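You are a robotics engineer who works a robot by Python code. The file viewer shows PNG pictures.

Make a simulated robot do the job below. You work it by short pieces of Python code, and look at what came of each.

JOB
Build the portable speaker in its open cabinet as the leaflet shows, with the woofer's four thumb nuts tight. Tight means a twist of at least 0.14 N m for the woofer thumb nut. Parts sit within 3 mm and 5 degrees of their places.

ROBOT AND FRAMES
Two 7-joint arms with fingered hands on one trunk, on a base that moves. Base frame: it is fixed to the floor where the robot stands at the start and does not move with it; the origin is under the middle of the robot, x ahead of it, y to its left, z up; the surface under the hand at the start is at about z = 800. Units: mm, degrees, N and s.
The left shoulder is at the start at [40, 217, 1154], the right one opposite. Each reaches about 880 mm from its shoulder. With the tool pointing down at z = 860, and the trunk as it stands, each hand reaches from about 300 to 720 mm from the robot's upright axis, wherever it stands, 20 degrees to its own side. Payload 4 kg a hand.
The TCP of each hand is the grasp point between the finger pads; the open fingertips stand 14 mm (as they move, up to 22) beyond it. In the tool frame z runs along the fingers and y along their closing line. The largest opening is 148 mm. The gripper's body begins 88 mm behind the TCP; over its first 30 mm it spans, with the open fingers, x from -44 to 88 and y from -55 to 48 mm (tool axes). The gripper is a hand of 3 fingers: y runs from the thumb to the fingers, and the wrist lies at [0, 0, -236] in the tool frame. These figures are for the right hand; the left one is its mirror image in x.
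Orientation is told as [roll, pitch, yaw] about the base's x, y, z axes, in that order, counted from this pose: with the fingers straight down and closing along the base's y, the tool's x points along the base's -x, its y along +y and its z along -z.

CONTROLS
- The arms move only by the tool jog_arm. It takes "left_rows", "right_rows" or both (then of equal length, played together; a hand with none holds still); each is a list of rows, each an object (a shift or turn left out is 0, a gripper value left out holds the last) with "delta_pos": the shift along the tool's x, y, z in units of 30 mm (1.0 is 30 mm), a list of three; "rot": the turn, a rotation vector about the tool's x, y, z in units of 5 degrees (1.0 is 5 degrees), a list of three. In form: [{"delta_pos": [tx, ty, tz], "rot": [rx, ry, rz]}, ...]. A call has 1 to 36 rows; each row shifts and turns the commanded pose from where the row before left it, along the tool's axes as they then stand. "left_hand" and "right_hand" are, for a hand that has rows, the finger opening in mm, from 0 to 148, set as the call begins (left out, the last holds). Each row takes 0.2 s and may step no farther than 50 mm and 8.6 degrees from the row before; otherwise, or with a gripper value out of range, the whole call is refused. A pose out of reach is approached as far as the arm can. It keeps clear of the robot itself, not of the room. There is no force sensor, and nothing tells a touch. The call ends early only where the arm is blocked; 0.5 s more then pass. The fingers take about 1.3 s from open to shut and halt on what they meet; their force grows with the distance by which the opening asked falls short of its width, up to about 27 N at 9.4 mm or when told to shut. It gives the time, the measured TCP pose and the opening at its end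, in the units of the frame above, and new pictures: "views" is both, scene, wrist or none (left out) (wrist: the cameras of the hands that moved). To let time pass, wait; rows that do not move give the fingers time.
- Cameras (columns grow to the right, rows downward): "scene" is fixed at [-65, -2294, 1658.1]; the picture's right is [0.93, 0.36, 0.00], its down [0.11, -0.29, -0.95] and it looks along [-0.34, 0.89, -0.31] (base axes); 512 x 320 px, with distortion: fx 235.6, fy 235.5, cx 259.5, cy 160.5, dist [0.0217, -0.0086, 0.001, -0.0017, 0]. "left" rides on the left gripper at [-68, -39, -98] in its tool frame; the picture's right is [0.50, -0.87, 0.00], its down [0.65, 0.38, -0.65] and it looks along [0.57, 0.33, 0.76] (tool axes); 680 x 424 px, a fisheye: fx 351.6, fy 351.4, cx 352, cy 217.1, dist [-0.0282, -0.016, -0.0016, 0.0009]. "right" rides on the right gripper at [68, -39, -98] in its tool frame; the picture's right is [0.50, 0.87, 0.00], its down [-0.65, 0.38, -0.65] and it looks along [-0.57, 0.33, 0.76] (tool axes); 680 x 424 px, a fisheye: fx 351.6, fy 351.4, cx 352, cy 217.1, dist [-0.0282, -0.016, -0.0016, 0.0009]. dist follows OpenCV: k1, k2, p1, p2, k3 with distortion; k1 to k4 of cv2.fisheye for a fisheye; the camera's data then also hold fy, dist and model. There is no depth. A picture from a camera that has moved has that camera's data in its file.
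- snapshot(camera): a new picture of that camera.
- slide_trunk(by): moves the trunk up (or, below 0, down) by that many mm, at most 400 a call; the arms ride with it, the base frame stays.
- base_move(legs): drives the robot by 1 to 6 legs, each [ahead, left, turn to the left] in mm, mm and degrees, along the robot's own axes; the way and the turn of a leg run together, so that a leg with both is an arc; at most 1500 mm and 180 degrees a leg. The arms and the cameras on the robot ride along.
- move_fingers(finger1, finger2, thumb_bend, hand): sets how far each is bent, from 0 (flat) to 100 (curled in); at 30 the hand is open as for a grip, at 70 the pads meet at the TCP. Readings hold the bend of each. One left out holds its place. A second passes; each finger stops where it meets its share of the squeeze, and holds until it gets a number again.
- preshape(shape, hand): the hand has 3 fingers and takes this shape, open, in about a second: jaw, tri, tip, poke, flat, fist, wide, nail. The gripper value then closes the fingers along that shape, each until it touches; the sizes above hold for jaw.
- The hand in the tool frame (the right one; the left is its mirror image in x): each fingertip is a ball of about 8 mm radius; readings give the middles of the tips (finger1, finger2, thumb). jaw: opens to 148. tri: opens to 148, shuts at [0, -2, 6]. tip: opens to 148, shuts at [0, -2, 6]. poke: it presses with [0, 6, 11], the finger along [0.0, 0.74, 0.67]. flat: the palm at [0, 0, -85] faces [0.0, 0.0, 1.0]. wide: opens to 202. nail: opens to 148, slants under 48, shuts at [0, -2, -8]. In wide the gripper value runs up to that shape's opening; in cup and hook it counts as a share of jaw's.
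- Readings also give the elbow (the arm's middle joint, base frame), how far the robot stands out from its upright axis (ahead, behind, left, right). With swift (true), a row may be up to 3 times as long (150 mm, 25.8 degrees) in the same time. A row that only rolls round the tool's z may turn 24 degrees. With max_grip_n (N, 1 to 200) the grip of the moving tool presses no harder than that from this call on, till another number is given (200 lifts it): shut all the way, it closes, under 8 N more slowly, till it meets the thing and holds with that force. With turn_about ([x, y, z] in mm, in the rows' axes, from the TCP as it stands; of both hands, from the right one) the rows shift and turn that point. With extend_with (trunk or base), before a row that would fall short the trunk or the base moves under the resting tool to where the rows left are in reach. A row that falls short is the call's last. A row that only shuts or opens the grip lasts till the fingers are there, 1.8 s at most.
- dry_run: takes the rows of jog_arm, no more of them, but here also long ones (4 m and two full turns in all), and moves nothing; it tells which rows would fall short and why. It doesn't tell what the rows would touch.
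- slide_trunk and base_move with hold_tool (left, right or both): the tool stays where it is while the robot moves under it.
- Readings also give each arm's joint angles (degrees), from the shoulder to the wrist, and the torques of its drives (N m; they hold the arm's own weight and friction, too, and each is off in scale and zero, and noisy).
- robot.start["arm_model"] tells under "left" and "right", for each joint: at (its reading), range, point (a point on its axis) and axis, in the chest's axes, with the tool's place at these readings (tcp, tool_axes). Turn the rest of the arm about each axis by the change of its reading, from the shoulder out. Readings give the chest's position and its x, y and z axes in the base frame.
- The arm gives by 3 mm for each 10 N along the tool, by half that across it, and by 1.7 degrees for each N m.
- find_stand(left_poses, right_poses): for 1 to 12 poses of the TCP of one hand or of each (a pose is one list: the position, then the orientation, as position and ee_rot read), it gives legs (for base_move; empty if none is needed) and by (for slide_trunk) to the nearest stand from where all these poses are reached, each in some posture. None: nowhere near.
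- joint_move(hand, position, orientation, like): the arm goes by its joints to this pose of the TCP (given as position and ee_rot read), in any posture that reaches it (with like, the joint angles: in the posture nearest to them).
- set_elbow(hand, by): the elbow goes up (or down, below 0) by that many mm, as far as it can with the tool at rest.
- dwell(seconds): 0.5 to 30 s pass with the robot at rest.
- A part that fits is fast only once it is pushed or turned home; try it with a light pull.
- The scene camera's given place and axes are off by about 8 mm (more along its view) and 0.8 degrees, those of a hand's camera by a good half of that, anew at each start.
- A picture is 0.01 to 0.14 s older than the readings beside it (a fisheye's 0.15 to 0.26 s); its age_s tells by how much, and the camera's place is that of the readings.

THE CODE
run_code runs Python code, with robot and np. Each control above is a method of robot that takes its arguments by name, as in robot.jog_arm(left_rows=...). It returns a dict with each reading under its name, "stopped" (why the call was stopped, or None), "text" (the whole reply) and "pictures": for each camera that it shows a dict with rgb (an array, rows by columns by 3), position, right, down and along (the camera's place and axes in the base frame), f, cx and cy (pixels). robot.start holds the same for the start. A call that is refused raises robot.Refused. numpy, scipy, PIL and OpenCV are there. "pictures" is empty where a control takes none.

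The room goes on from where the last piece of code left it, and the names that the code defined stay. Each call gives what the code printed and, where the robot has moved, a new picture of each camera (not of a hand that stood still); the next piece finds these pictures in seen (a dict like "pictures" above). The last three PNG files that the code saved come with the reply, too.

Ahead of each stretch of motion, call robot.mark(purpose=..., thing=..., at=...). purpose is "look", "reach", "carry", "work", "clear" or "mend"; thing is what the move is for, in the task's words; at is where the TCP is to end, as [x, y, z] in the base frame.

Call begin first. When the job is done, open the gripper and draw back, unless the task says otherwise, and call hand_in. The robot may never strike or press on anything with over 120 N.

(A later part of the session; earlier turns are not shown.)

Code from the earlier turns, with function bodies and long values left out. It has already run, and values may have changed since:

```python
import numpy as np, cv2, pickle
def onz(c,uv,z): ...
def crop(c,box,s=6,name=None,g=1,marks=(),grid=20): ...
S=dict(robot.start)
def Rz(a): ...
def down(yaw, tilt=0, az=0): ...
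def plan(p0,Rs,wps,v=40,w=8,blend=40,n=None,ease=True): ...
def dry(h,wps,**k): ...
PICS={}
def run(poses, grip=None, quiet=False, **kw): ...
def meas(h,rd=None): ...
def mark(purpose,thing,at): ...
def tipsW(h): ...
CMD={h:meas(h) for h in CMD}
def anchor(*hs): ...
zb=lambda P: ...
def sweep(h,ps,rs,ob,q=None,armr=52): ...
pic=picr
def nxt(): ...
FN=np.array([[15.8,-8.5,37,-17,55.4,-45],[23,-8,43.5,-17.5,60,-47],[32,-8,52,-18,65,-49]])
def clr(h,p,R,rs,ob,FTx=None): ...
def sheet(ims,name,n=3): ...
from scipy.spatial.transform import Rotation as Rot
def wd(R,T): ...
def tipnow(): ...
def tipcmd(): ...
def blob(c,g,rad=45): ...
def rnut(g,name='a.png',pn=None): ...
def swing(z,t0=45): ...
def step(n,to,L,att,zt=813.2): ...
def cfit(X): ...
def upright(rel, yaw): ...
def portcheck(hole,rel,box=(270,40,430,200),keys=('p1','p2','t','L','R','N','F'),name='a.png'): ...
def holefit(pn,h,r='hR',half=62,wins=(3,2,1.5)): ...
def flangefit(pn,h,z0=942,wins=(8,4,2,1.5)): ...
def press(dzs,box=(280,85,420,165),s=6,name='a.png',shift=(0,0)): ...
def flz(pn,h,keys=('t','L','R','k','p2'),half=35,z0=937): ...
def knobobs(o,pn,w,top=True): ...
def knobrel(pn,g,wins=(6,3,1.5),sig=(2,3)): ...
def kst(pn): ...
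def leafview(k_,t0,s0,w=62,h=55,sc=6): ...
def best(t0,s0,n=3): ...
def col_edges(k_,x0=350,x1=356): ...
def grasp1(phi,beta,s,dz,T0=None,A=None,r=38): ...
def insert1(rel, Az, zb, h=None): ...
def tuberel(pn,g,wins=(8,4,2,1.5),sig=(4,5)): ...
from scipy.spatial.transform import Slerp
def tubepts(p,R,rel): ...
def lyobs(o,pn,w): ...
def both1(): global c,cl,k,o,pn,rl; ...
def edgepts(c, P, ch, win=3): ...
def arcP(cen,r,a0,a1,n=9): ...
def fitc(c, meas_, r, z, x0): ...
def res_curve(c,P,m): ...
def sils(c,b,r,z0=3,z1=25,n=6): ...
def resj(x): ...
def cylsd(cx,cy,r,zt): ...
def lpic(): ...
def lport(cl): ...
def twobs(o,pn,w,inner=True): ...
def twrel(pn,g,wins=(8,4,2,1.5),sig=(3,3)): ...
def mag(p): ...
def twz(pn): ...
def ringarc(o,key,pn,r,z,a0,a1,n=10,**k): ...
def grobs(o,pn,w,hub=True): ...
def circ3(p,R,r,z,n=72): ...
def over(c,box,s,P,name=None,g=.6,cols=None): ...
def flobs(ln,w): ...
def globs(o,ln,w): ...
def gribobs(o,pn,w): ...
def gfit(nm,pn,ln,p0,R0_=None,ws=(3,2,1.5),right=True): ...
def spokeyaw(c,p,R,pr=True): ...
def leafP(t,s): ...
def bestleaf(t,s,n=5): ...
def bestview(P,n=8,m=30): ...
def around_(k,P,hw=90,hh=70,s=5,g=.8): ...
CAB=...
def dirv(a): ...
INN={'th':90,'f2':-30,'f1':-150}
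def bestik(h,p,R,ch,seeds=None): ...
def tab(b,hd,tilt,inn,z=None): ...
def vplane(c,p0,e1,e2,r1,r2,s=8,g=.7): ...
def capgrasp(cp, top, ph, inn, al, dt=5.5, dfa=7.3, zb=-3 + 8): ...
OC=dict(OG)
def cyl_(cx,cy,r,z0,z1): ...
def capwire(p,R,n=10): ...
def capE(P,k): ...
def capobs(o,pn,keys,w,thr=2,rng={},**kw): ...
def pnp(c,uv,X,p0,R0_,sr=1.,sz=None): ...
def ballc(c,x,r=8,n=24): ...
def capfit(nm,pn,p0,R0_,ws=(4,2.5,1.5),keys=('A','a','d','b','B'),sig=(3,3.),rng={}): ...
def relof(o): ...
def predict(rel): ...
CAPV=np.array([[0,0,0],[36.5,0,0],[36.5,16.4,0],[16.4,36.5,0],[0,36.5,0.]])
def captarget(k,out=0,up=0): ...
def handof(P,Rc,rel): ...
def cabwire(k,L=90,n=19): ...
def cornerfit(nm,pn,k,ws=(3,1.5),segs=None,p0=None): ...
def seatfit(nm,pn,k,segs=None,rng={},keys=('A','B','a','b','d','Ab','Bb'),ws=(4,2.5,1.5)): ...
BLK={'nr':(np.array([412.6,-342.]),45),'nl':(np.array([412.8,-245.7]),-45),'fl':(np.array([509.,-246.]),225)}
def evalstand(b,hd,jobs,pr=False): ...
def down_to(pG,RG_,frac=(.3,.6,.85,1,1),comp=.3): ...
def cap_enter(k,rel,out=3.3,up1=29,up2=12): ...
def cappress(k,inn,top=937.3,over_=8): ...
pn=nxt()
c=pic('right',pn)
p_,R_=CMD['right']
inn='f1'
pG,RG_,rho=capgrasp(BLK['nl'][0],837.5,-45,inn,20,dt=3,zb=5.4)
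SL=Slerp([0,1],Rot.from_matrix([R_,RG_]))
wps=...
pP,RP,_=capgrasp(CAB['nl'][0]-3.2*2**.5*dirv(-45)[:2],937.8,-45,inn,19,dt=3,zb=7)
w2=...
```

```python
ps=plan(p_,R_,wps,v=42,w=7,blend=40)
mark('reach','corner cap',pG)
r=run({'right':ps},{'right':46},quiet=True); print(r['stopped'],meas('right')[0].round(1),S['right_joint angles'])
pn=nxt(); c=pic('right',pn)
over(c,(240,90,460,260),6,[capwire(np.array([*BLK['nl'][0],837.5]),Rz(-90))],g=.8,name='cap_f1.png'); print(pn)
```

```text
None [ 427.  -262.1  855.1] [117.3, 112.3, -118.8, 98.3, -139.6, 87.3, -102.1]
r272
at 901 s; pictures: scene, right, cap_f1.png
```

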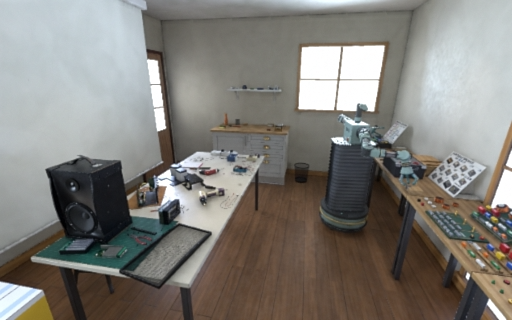

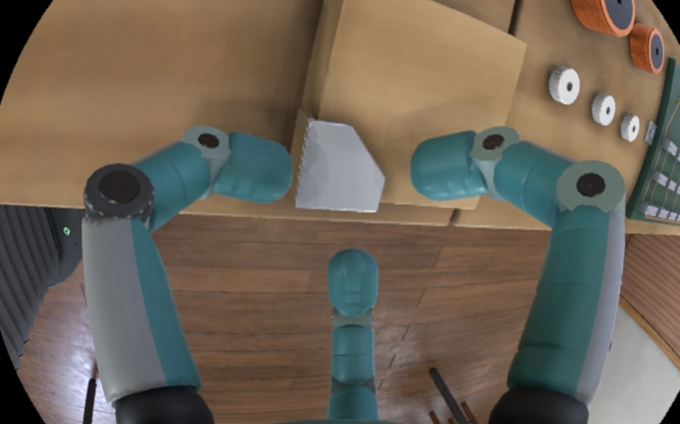

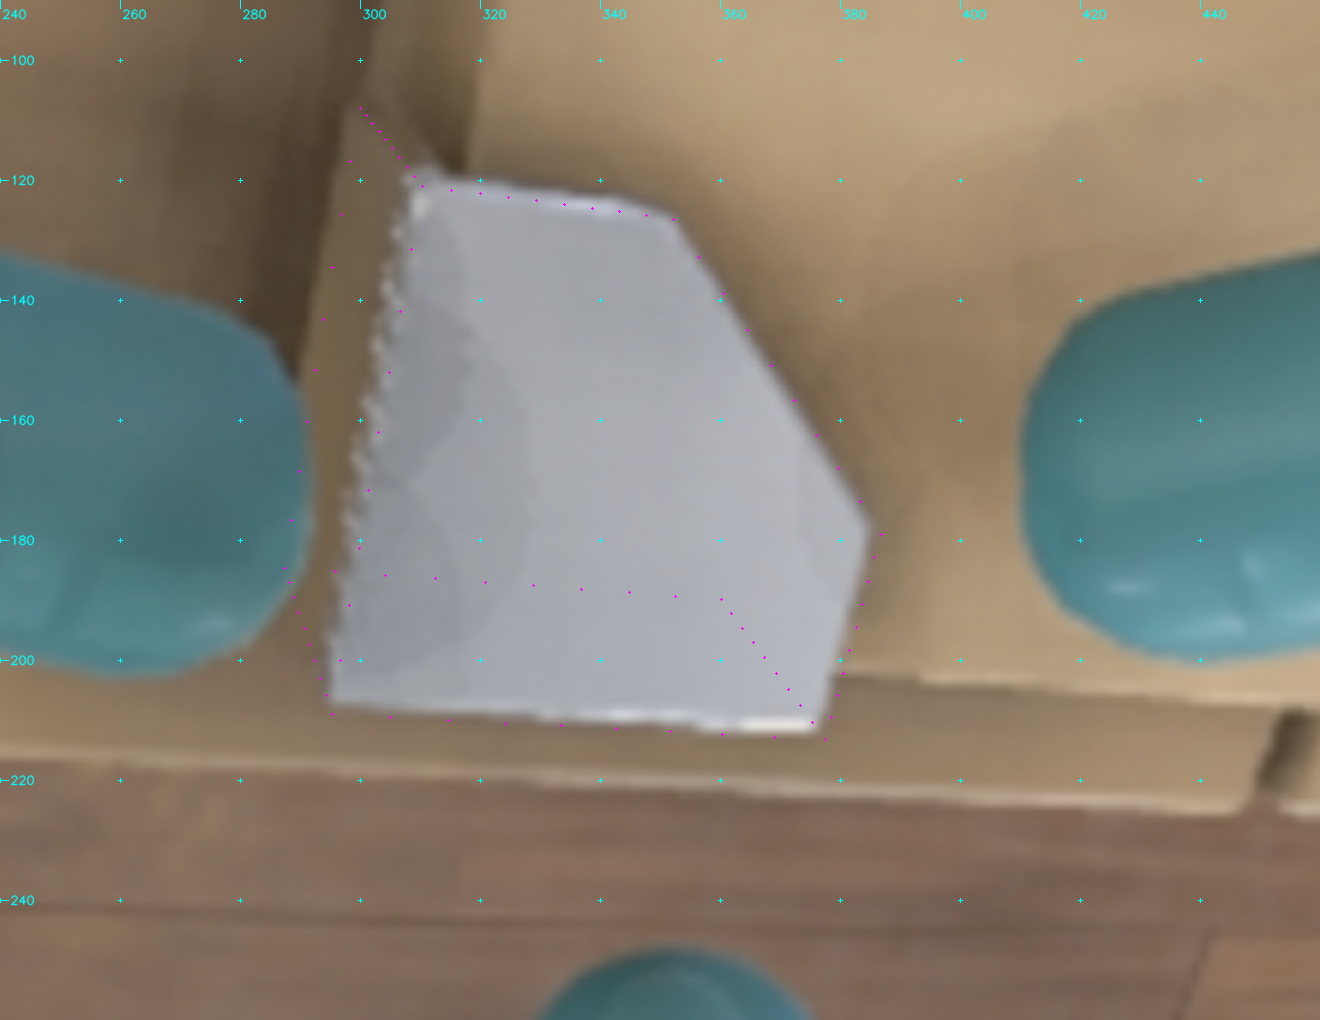

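```python
X5=CAPV*[1.005,1.005,1]
p1,R1_,e=pnp(c,np.array([[294,207.3],[376.3,212],[385.3,177],[351.5,126],[308.5,121.3]]),X5,np.array([*BLK['nl'][0],837.3]),Rz(-90),.3,1.); print(p1.round(1),np.degrees(np.arctan2(R1_[1,0],R1_[0,0])).round(1),e)
pG,RG_,rho=capgrasp(p1[:2],837.,-45,'f1',20,dt=3,zb=5.4); print(pG.round(1),(meas('right')[0]-CMD['right'][0]).round(1))
e=down_to(pG+[0,0,2.0],RG_,comp=.4)
pn=nxt(); c=pic('right',pn); print(tipsW('right').round(1))
over(c,(240,110,470,310),5.5,[capwire(p1,R1_)],'cap_f2.png',g=.8); print(pn)
```

```text
[ 411.4 -246.5  836.2] -89.8 0.5402924990411384
[ 427.2 -262.3  827. ] [-0.6  0.2 -2.4]
None tcp [ 424.5 -262.3  827.7] want [ 427.2 -262.3  829. ] err [-2.7  0.1 -1.3] [-0.05  0.14 -0.19]
[[ 442.9 -280.8  845.6]
 [ 392.9 -269.3  830.2]
 [ 430.7 -231.   830.5]]
r273
at 903 s; pictures: scene, right, cap_f2.png
```

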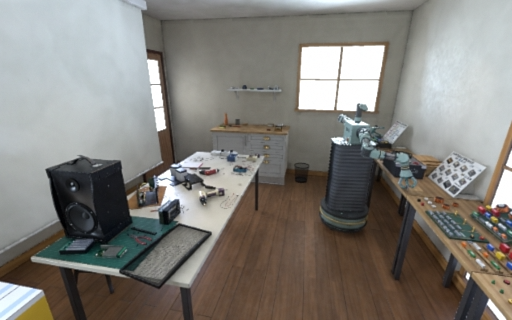

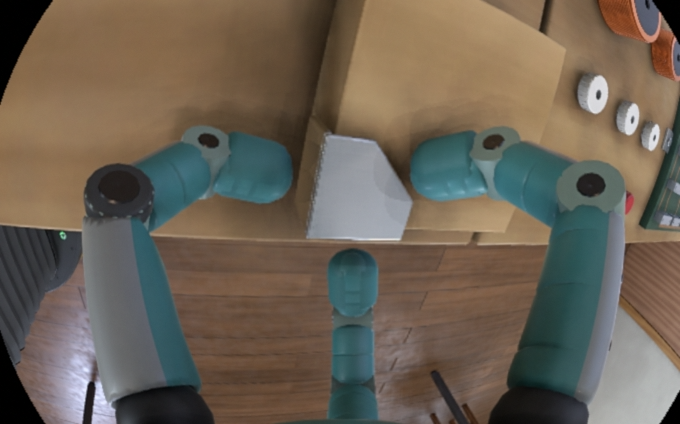

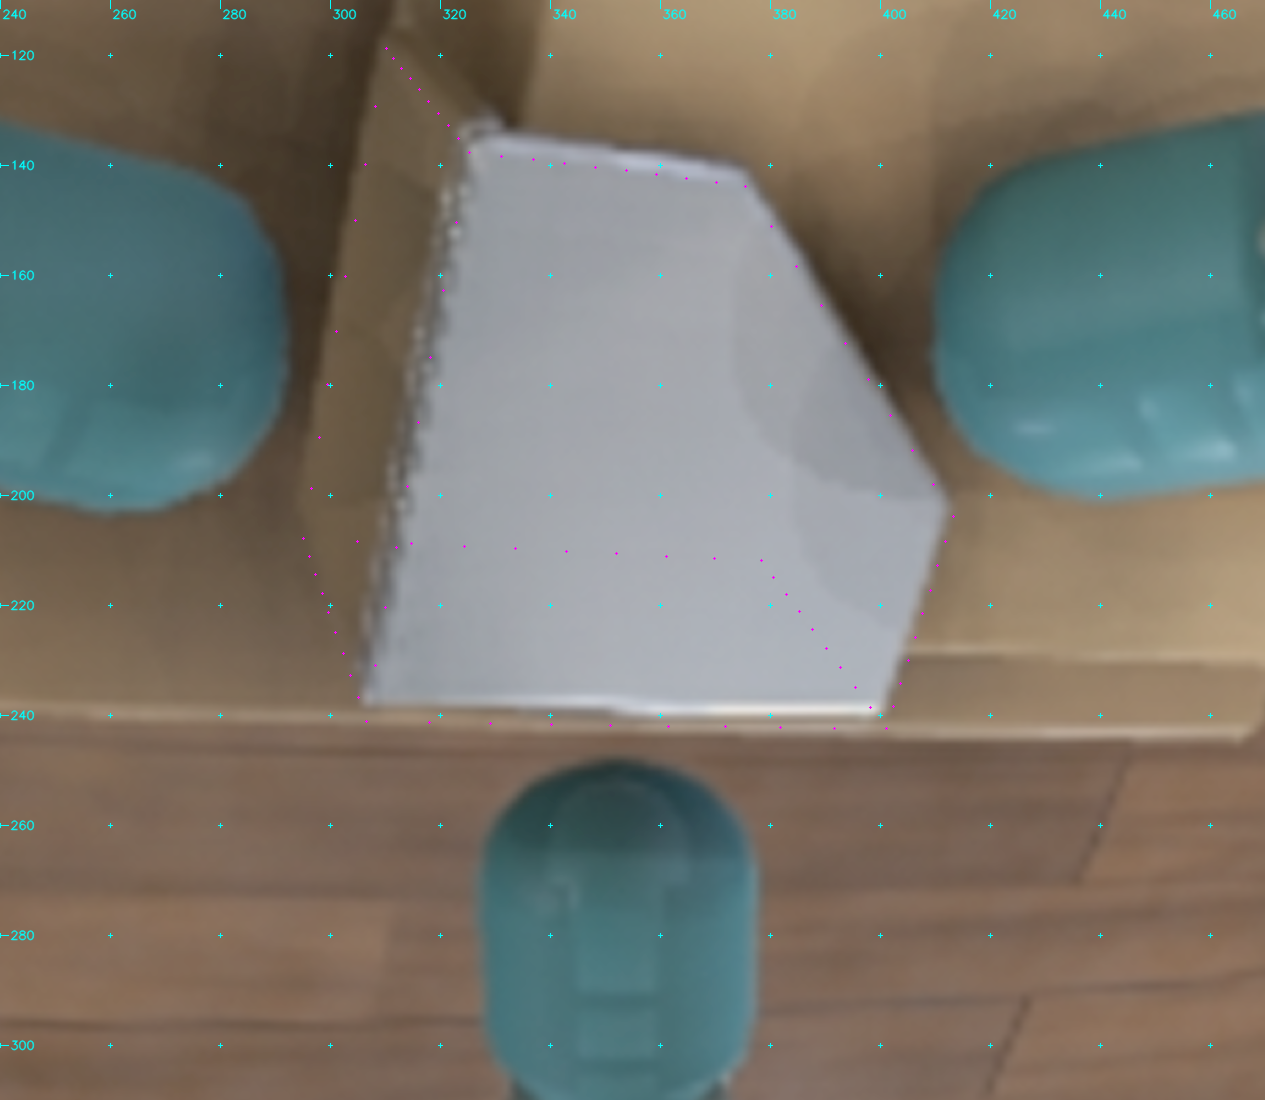

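```python
p_,R_=CMD['right']; print(p_.round(1)); t1=p_+[2.8,0,-1.5]
r=run({'right':[(t1,R_),(t1,R_)]},quiet=True); print(meas('right')[0].round(1),tipsW('right').round(1))
pn=nxt(); c=pic('right',pn)
im2=crop(PICS['r249'],(252,120,452,290),4.4,g=.8)
sheet([crop(c,(252,120,452,290),4.4,g=.8),im2[:,::-1]],'cap_f3.png',2); print(pn)
```

```text
[ 427.4 -262.4  829. ]
[ 428.4 -263.1  827.1] [[ 447.3 -281.   846.7]
 [ 396.8 -270.2  829.6]
 [ 434.7 -231.8  829.9]]
r274
at 903 s; pictures: scene, cap_f3.png
```

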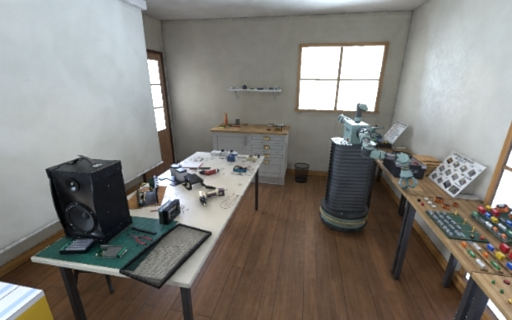

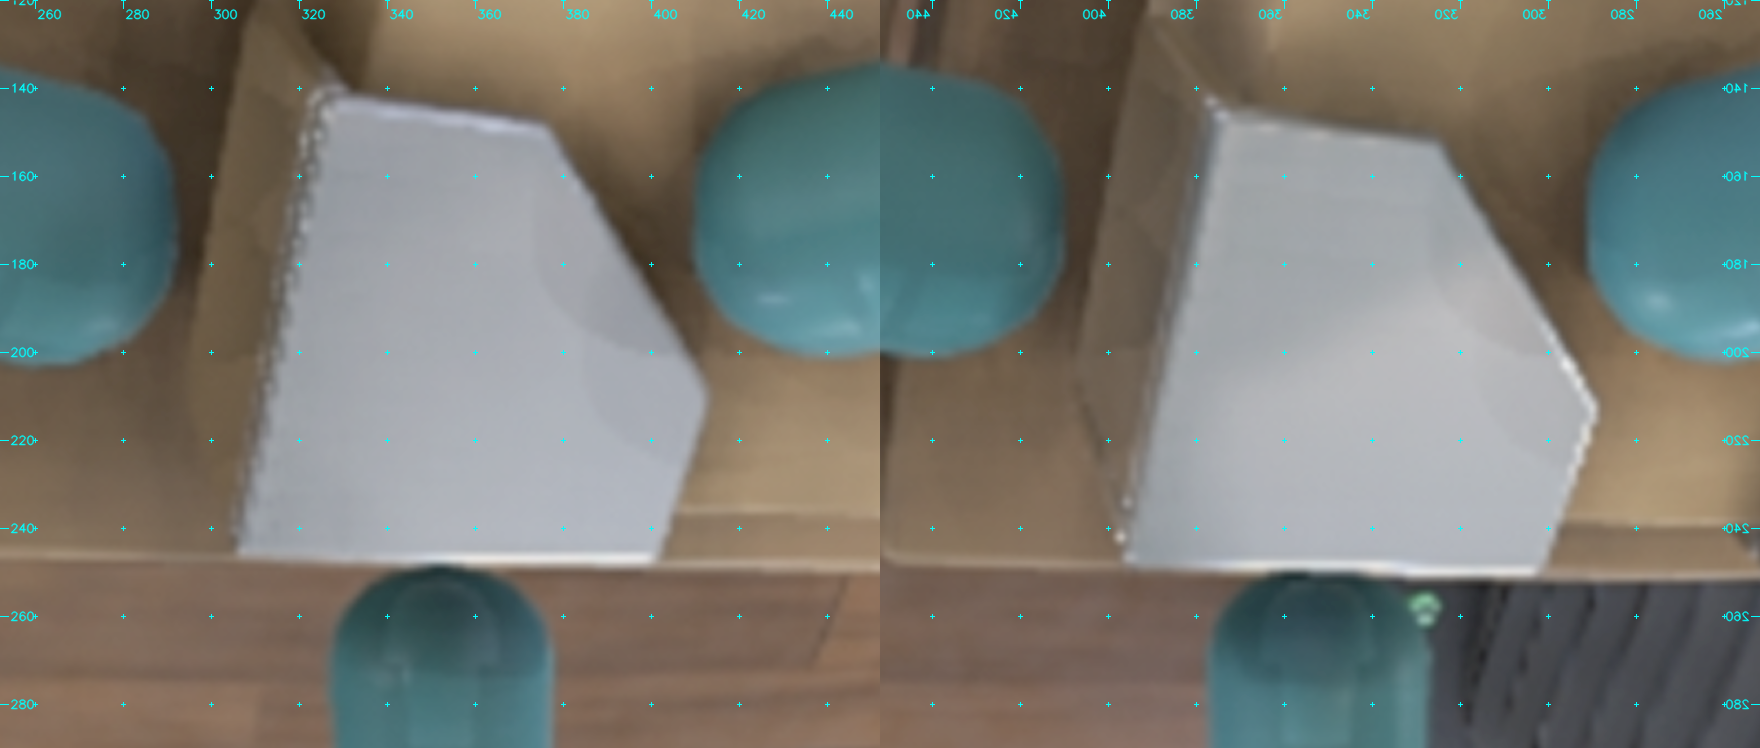

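```python
p_,R_=CMD['right']; t1=p_+[0,0,-.5]
r=run({'right':[(t1,R_)]},{'right':0},quiet=True,max_grip_n=12); print(r['stopped'],meas('right')[0].round(1),S['right_fingertips'],S['right_grip_width'],tipsW('right').round(1))
pn=nxt(); c=pic('right',pn); im1=crop(c,(250,110,450,300),4.4,g=.8)
if 27<S['right_grip_width']<35:
    mark('carry','corner cap',[423,377,929])
    ps=[(t1+np.array([-.5,.5,0])*min(1,dz/6)+[0,0,dz],R_) for dz in (2,4.5,8,13,13)]
    r=run({'right':ps},quiet=True); print(r['stopped'],meas('right')[0].round(1),S['right_fingertips'],S['right_grip_width'])
pn=nxt(); c=pic('right',pn); im2=crop(c,(250,110,450,300),4.4,g=.8)
sheet([im1,im2],'cap_f4.png',2); print(pn)
```

```text
None [ 428.3 -263.3  827.6] [[21.2, 11.4, -7.6], [-19.5, 10.7, -7.9], [0.3, -25.8, -8.0]] 32.0 [[ 442.8 -276.9  843.2]
 [ 405.2 -267.1  830.9]
 [ 434.  -237.1  830.7]]
None [ 426.1 -262.7  838.3] [[18.5, 10.9, -7.8], [-18.4, 11.2, -7.6], [-0.2, -23.2, -7.4]] 28.6
r276
at 907 s; pictures: scene, right, cap_f4.png
```

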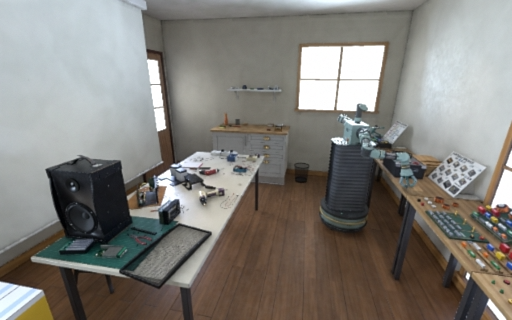

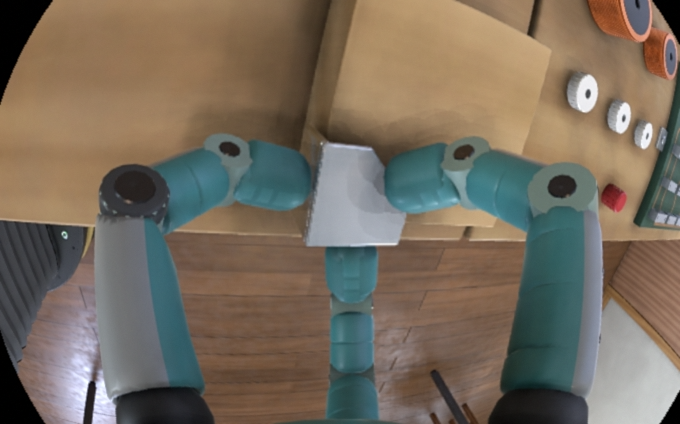

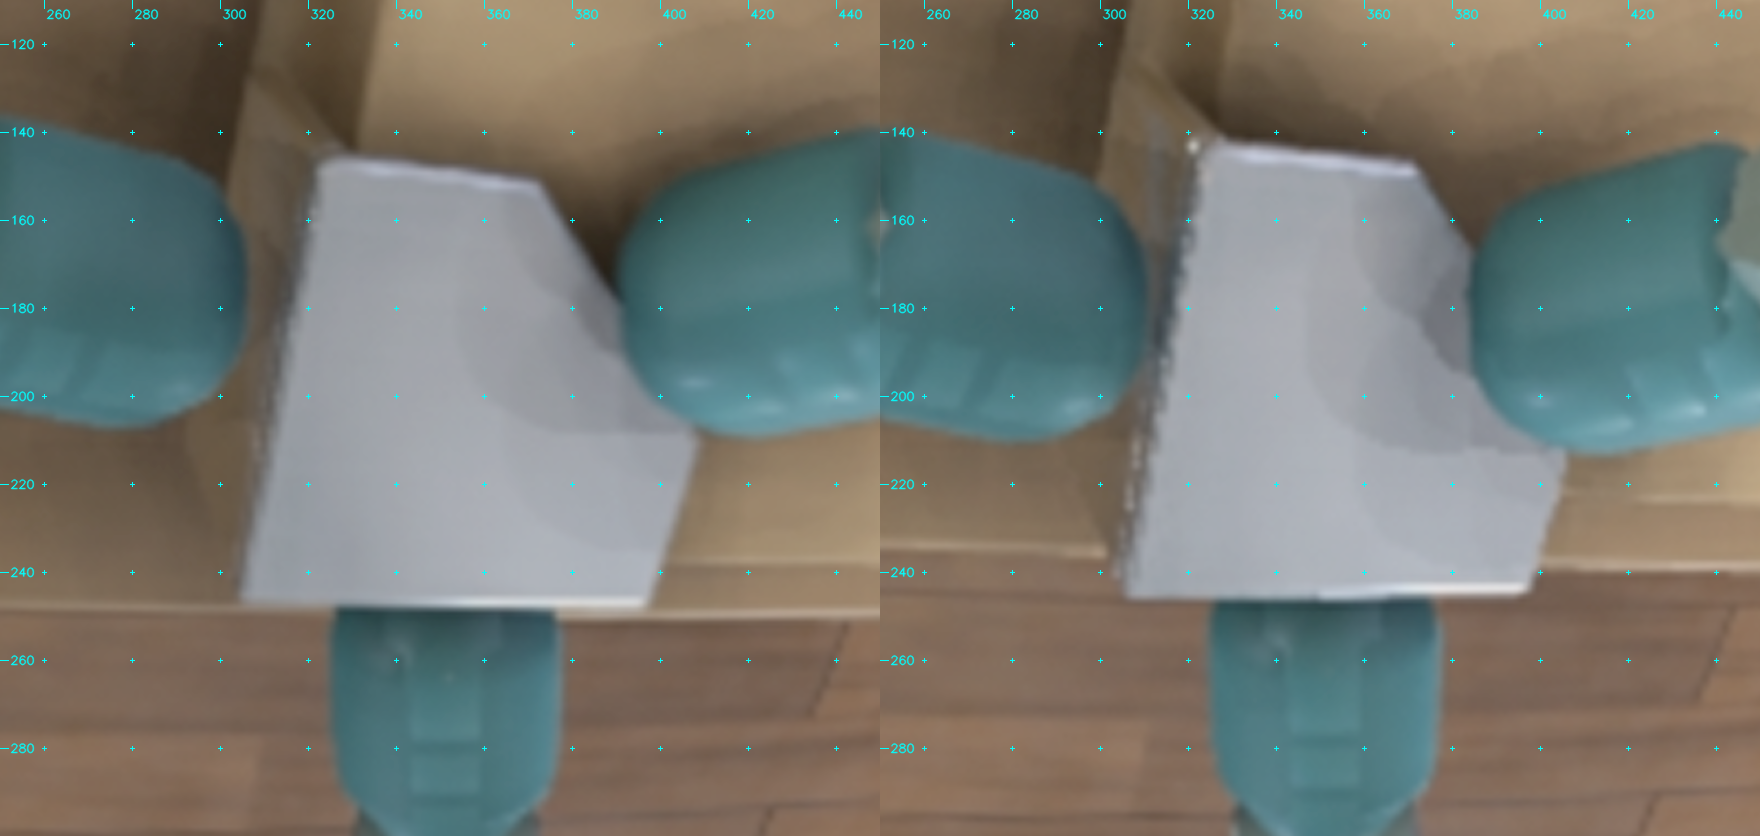

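```python
pt,Rt=meas('right')
X8=np.vstack([X5,[[0,36.7,-25.]]])
p1,R1_,e=pnp(c,np.array([[305,246],[397.5,245],[406.5,211],[372.5,150],[324,144.5],[306,122]]),X8,np.array([411.5,-246,848.]),Rz(-90),10); print(p1.round(1),np.degrees(R1_[:2,2]).round(1),np.degrees(np.arctan2(R1_[1,0],R1_[0,0])).round(1),e)
rel1=(Rt.T@(p1-pt),Rt.T@R1_); B_=(tipsW('right')-p1)@R1_; print(rel1[0].round(1),'balls',B_.round(1),'u',(B_[0,0]+B_[0,1])/2**.5)
over(c,(250,100,450,290),6,[capwire(p1,R1_)],g=.7,name='cap_f5.png');
```

```text
[ 409.8 -246.6  846.7] [-0.9 -2.2] -90.5 1.1590555756368883
[-16.3  -9.1 -15.8] balls [[28.1 28.9  6.9]
 [20.9 -5.6 -3.9]
 [-7.6 20.8 -6.2]] u 40.352152012020134
at 907 s; pictures: cap_f5.png
```

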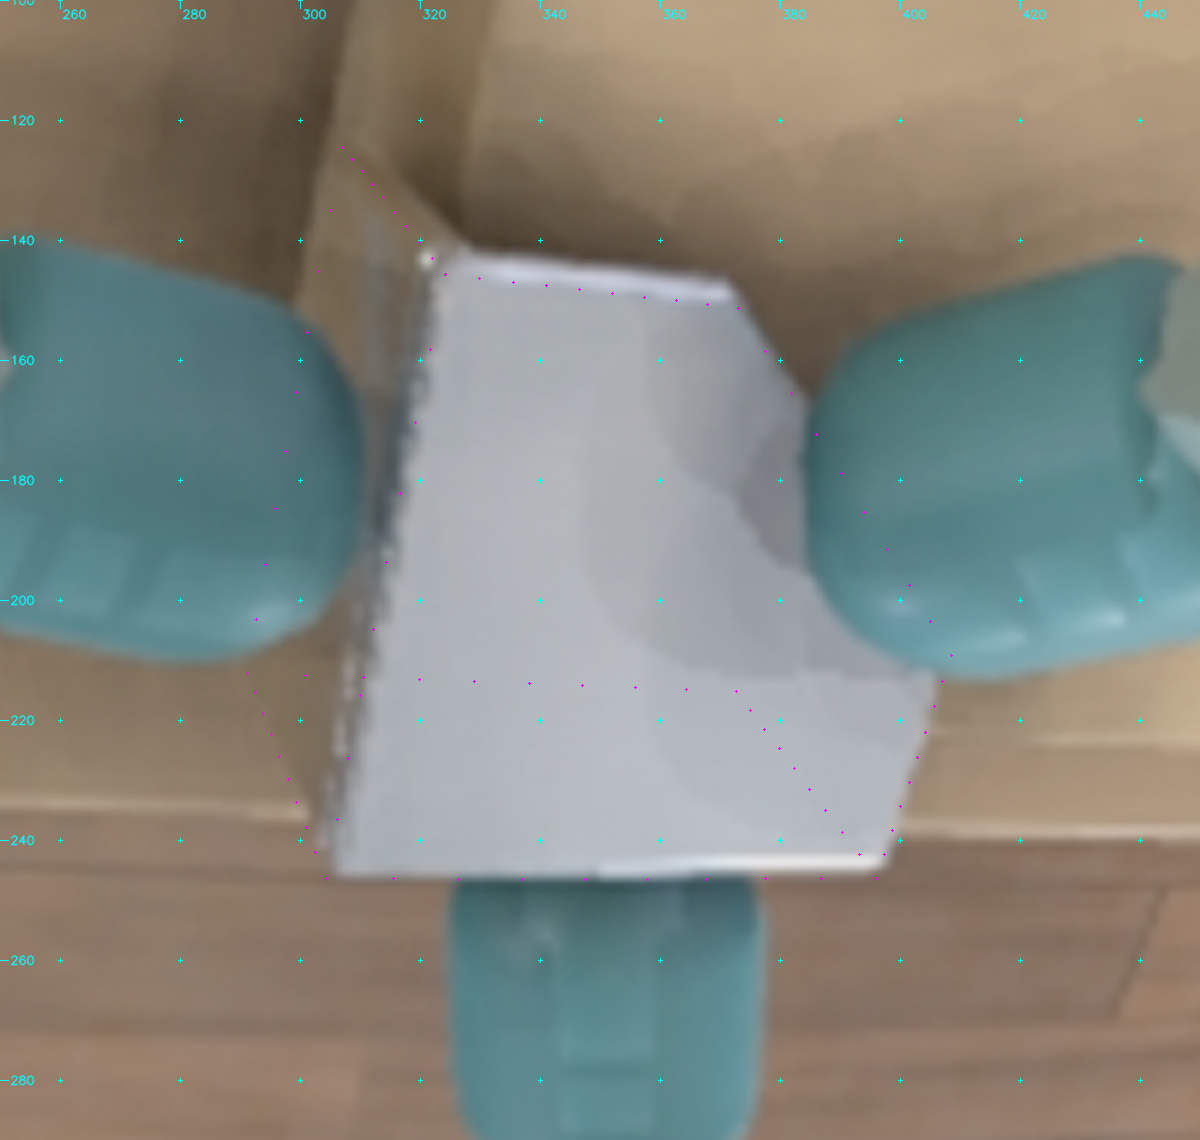

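```python
RP=down(-45+INN['f1'],19,-45); pH=captarget('nl',4.5,34)[0]-RP@rel1[0]; print(pH.round(1))
anchor('right'); p_,R_=CMD['right']
wps=[(p_+[-1,1,34],R_),(np.array([475,-100,985.]),RP),(np.array([520,130,1015.]),RP),(np.array([490,270,1015.]),RP),(np.array([428,372,1002.]),RP),(pH,RP)]
ps=plan(p_,R_,wps,v=30,blend=40); print(len(ps))
Q=sweep('right',ps[3:],(22,22,22),OC)
CW=capwire(rel1[0],rel1[1]); cl_=[round(float(min(OC[k](p+CW@R.T).min() for p,R in ps)),1) for k in('cab','grille','hub','knob','cap_nr')]; print(cl_)
d=dry('right',wps,v=30,blend=40)
if 'every row' in d['text'] and min(cl_)>9:
    r=run({'right':ps},quiet=True); print(r['stopped'],meas('right')[0].round(1),S['right_fingertips'],S['right_grip_width'],S['right_joint angles'])
    pn=nxt(); c=pic('right',pn)
    over(c,(220,0,560,300),4.5,[capwire(*predict(rel1)),cabwire('nl',140,29)],g=.55,name='cap_f6.png'); print(pn)
```

```text
[419.8 381.  963. ]
28
right ikerr 0 [(27.2, 'cab', 'f20'), (27.2, 'grille', 'f10'), (40.4, 'hub', 'th0'), (44.2, 'knob', 'th0'), (58.3, 'portB', 'th0')] q end [  94.8   12.8  -87.9  131.7 -139.9  138.2   -2. ]
[13.4, 25.9, 25.3, 33.0, 51.9]
28 rows: every row is in reach
right fingertips at the last pose, as now bent (base frame): [[364.0, 436.0, 978.0], [329.0, 438.0, 968.0], [351.0, 471.0, 968.0]]
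None [420.9 382.4 963.7] [[18.5, 10.9, -7.8], [-19.1, 10.0, -8.8], [-0.2, -23.2, -7.4]] 28.2 [96.8, 12.7, -88.9, 133.1, -136.3, 135.0, 2.0]
r277
at 914 s; pictures: scene, right, cap_f6.png
```

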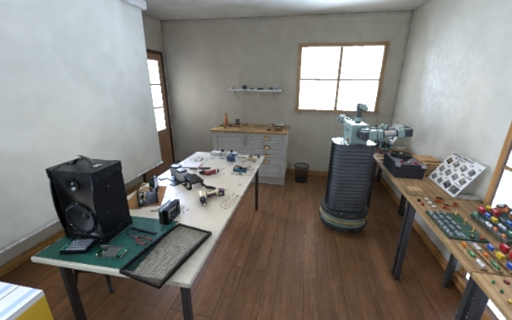

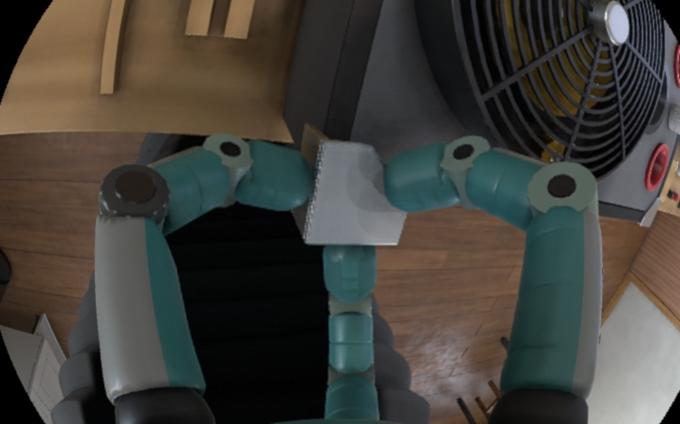

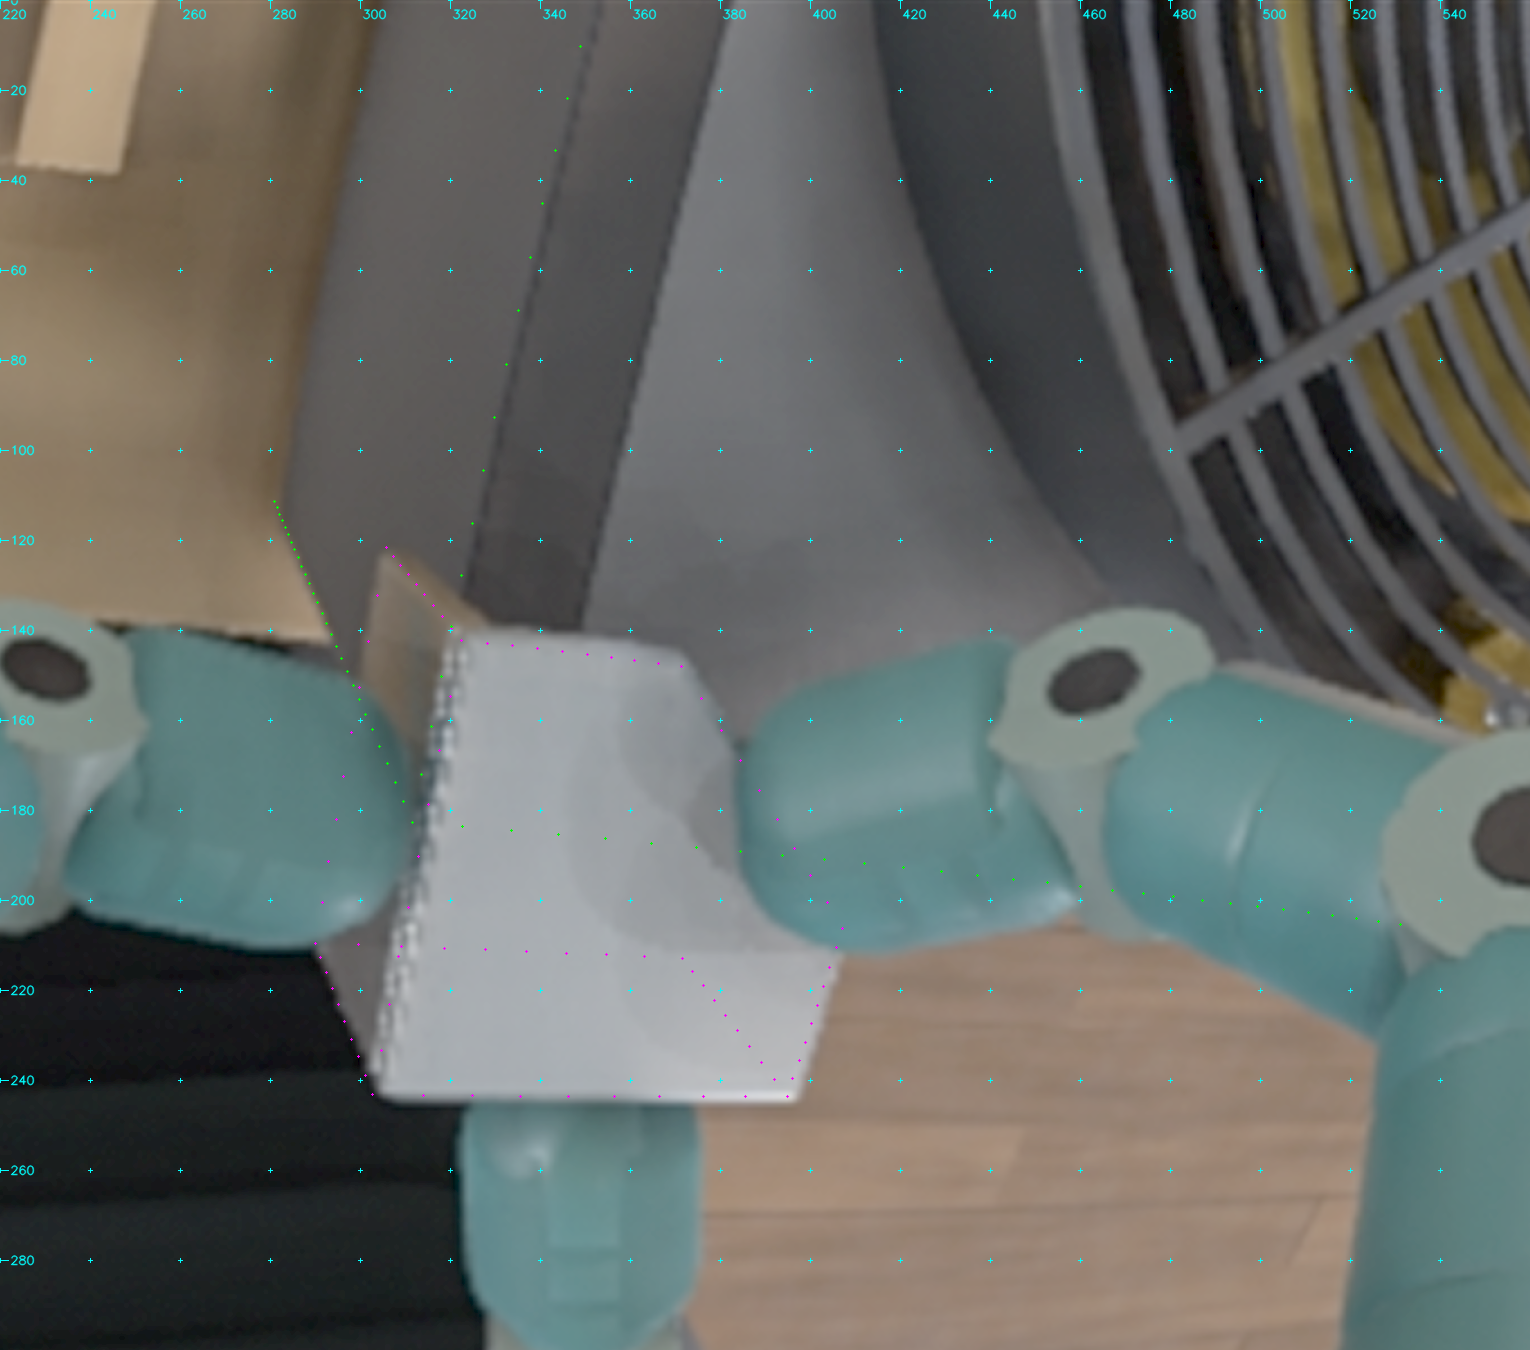

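```python
pt,Rt=meas('right'); p0,Rr0=predict(rel1)
p1,R1_,e=pnp(c,np.array([[304,244.3],[397,245],[407.5,211],[372.5,147.5],[323,142.5],[305,121]]),X8,p0,Rr0,10); print(p1.round(1),np.degrees(R1_[:2,2]).round(1),np.degrees(np.arctan2(R1_[1,0],R1_[0,0])).round(1),e)
rel2=(Rt.T@(p1-pt),Rt.T@R1_); print(rel2[0].round(1))
ok=cornerfit('knl',pn,'nl',ws=(4,2.5,1.5),segs=dict(y=((0,25,0),(0,80,0)),x=((230,0,0),(330,0,0)),z=((0,0,-70),(0,0,-128)),yb=((0,5,-133),(0,90,-133)))); print(ok.pose()[0])
cl=pic('left','lz1')
sheet([over(c,(480,120,680,300),4.4,[cabwire('nl',370,75)],g=.55),over(cl,(380,180,500,288),7.3,[capwire(p1,R1_),cabwire('nl',140,29)],g=.55)],'cap_f7.png',2)
```

```text
[404.6 398.5 973.9] [ 0.5 -2.5] -90.7 1.1889091899836643
[-16.   -9.  -17.1]
knl_rx=-0.0(0.1) knl_ry=0.2(0.3) knl_rz=0.0(0.1) knl_x=409.5(0.8) knl_y=388.2(0.4) knl_z=933.3(1.8)

rms 0.21 bad: []
[409.48765276 388.21308794 933.3454207 ]
at 914 s; pictures: cap_f7.png
```

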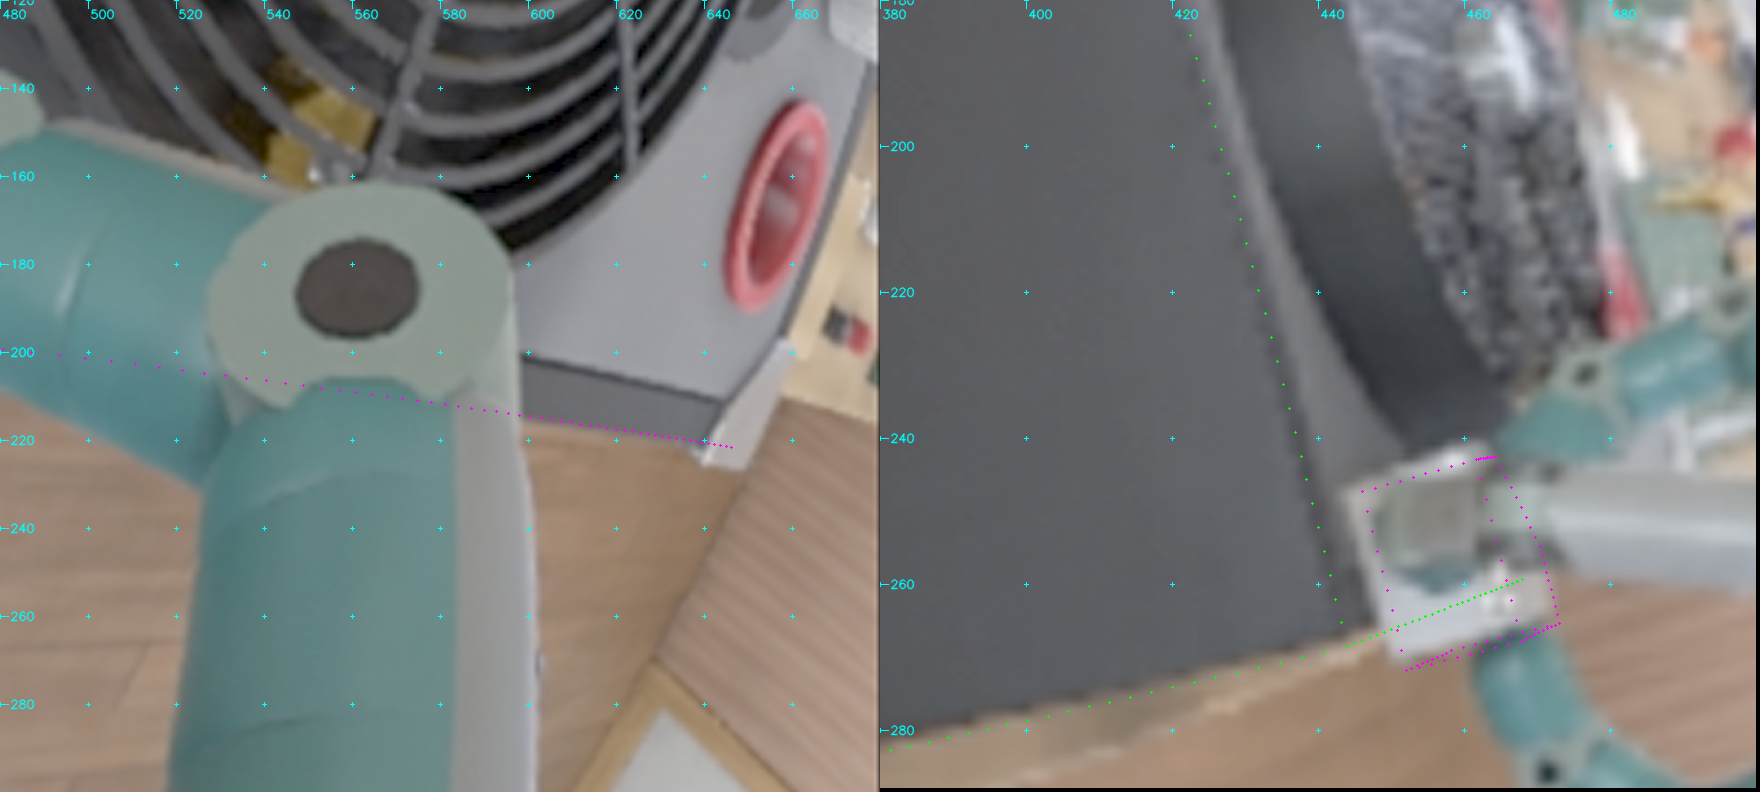

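```python
CAB['nl']=(np.array([410.2,388.3]),-45)
rel2=((rel2[0]+rel1[0])/2,rel2[1])
pP,RP=handof(*captarget('nl'),rel2); print([x for x in clr('right',pP,RP,(22,22,23.5),OC,FN)][:3])
cap_enter('nl',rel2,out=3.5,up2=13)
pn=nxt(); c=pic('right',pn); cl=pic('left','lz2')
sheet([over(c,(250,60,470,280),4,[capwire(*predict(rel2)),cabwire('nl',140,29)],g=.55),over(cl,(390,200,490,300),8.8,[capwire(*predict(rel2)),cabwire('nl',140,29)],g=.55)],'cap_f8.png',2); print(pn)
```

```text
[(1.6, 'cab', 'f10'), (6.7, 'grille', 'f11'), (87.4, 'hub', 'f11')]
tilt 21.1
None [419.3 378.2 941.8] [419.9 378.8 942.1] [[18.4, 10.0, -8.2], [-19.1, 10.0, -8.8], [-0.2, -23.2, -7.4]] 28.1
r278
at 916 s; pictures: scene, right, cap_f8.png
```

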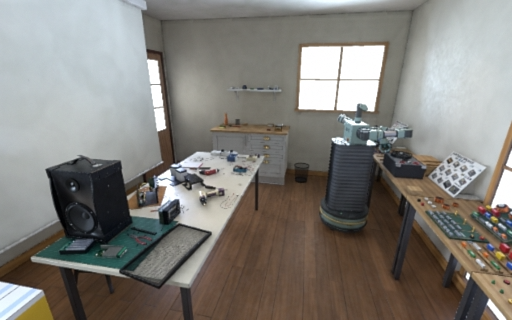

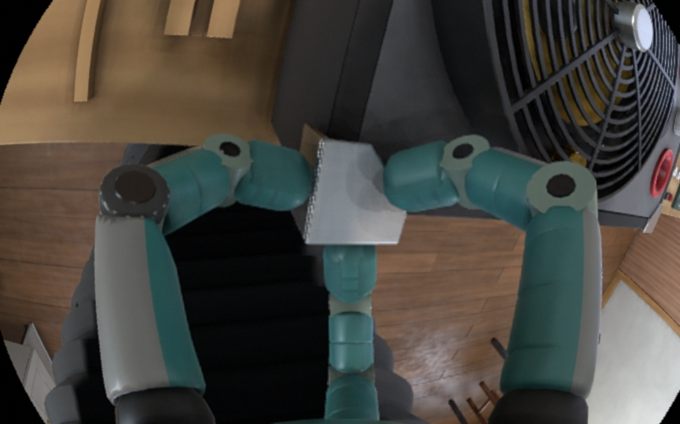

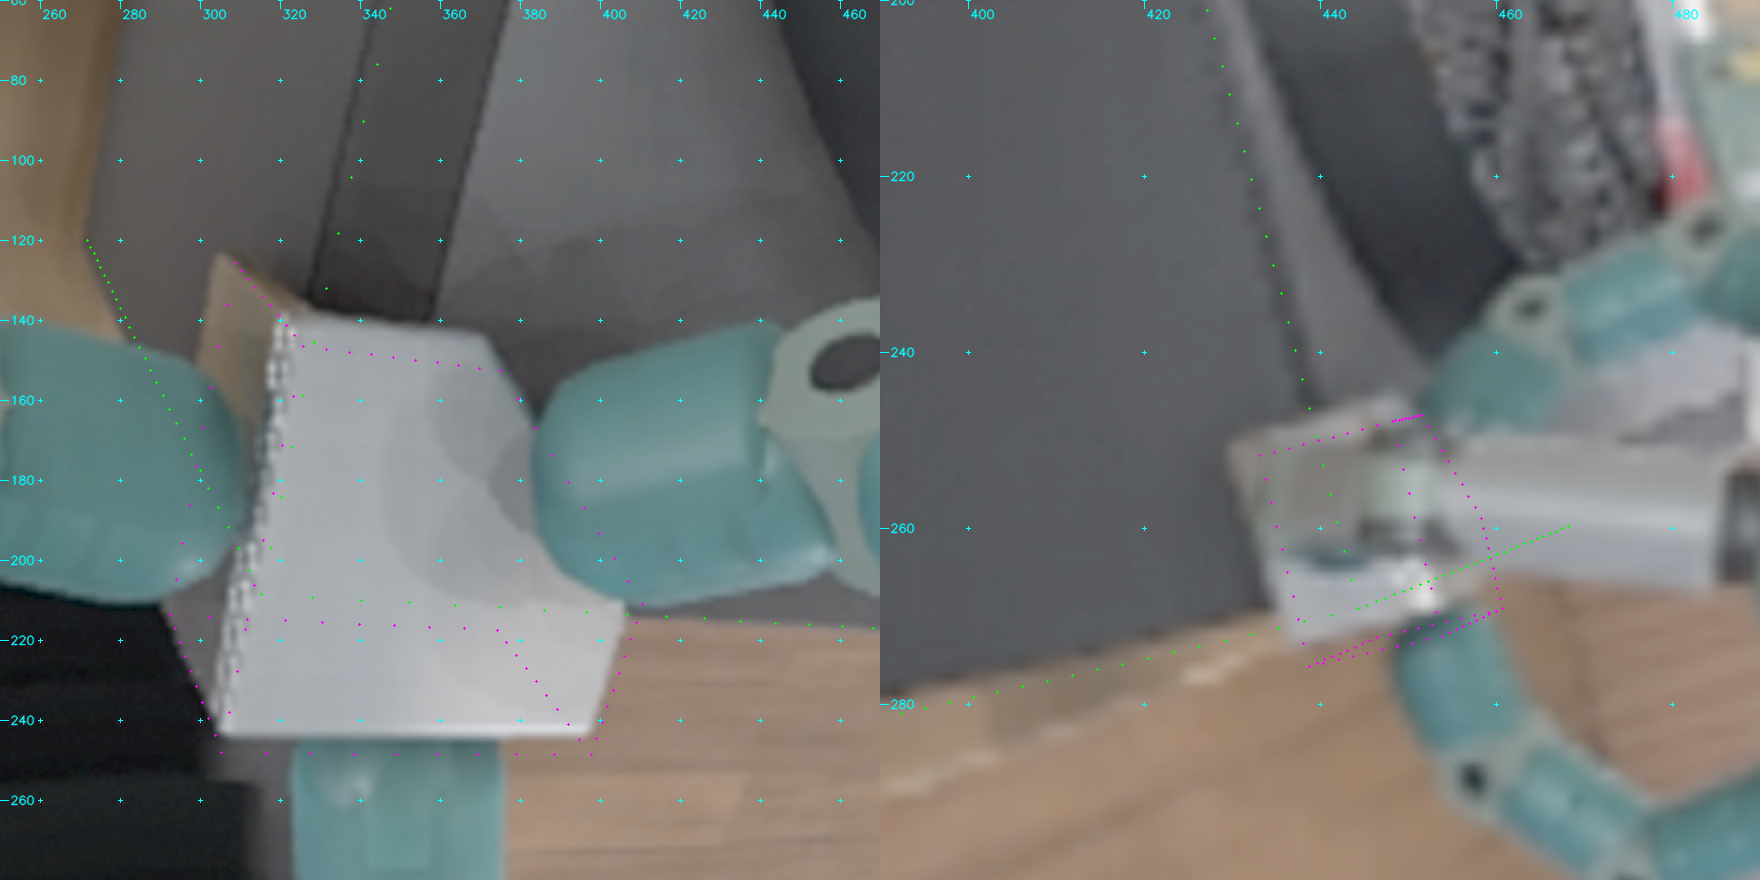

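```python
p0,Rr0=predict(rel2)
p1,R1_,e=pnp(c,np.array([[304,244],[397.3,244.3],[407,210.5],[372,146.5],[323,141.5],[304.5,121.5]]),X8,p0,Rr0,10); print(p0.round(1),p1.round(1),np.degrees(R1_[:2,2]).round(1),np.degrees(np.arctan2(R1_[1,0],R1_[0,0])).round(1),e)
ey=[onz(c,uv,934.8) for uv in([341.3,72],[328,130])]; ex=[onz(c,uv,934.8) for uv in([410,213.3],[460,216.3])]; print(np.round(ey,1),np.round(ex,1))
cor_=np.array([np.mean([e_[0] for e_ in ex]),np.mean([e_[1] for e_ in ey])]); CAB['nl']=(cor_,-45)
sh=np.array([cor_[0]-2.5,cor_[1]+2.5,937.3])-p1; print(sh.round(1))
p_,R_=CMD['right']; m=meas('right')[0]
if np.abs(sh[:2]).max()<7 and -18<sh[2]<-9:
    t1=p_+sh+(m-p_)*[.3,.3,0]
    ps=[(p_+(t1-p_)*[a_,a_,b_],R_) for a_,b_ in ((.4,.25),(.75,.55),(1,.8),(1,1.03),(1,1.03))]
    r=run({'right':ps},quiet=True); print(r['stopped'],meas('right')[0].round(1),(m+sh).round(1),S['right_fingertips'],S['right_grip_width'],tipsW('right').round(1))
    pn=nxt(); c=pic('right',pn); cl=pic('left','lz3')
    sheet([over(c,(250,60,470,280),4,[capwire(*captarget('nl',-.3)),cabwire('nl',140,29)],g=.55),over(cl,(390,200,490,300),8.8,[capwire(*captarget('nl',-.3)),cabwire('nl',140,29)],g=.55)],'cap_f9.png',2); print(pn)
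```

```text
[402.8 394.4 950.4] [403.7 395.2 950. ] [ 0.7 -0.4] -90.3 1.2780113815165897
[[461.3 389.3 934.8]
 [440.6 389.4 934.8]] [[410.1 346.5 934.8]
 [409.9 318.3 934.8]]
[  3.7  -3.4 -12.7]
None [421.1 377.5 931.9] [423.1 374.8 929.1] [[18.4, 10.0, -8.2], [-19.1, 10.0, -8.8], [-0.2, -23.2, -7.4]] 28.1 [[433.6 366.5 947.1]
 [398.5 374.3 936.3]
 [425.5 401.3 934.1]]
r279
at 917 s; pictures: scene, right, cap_f9.png
```

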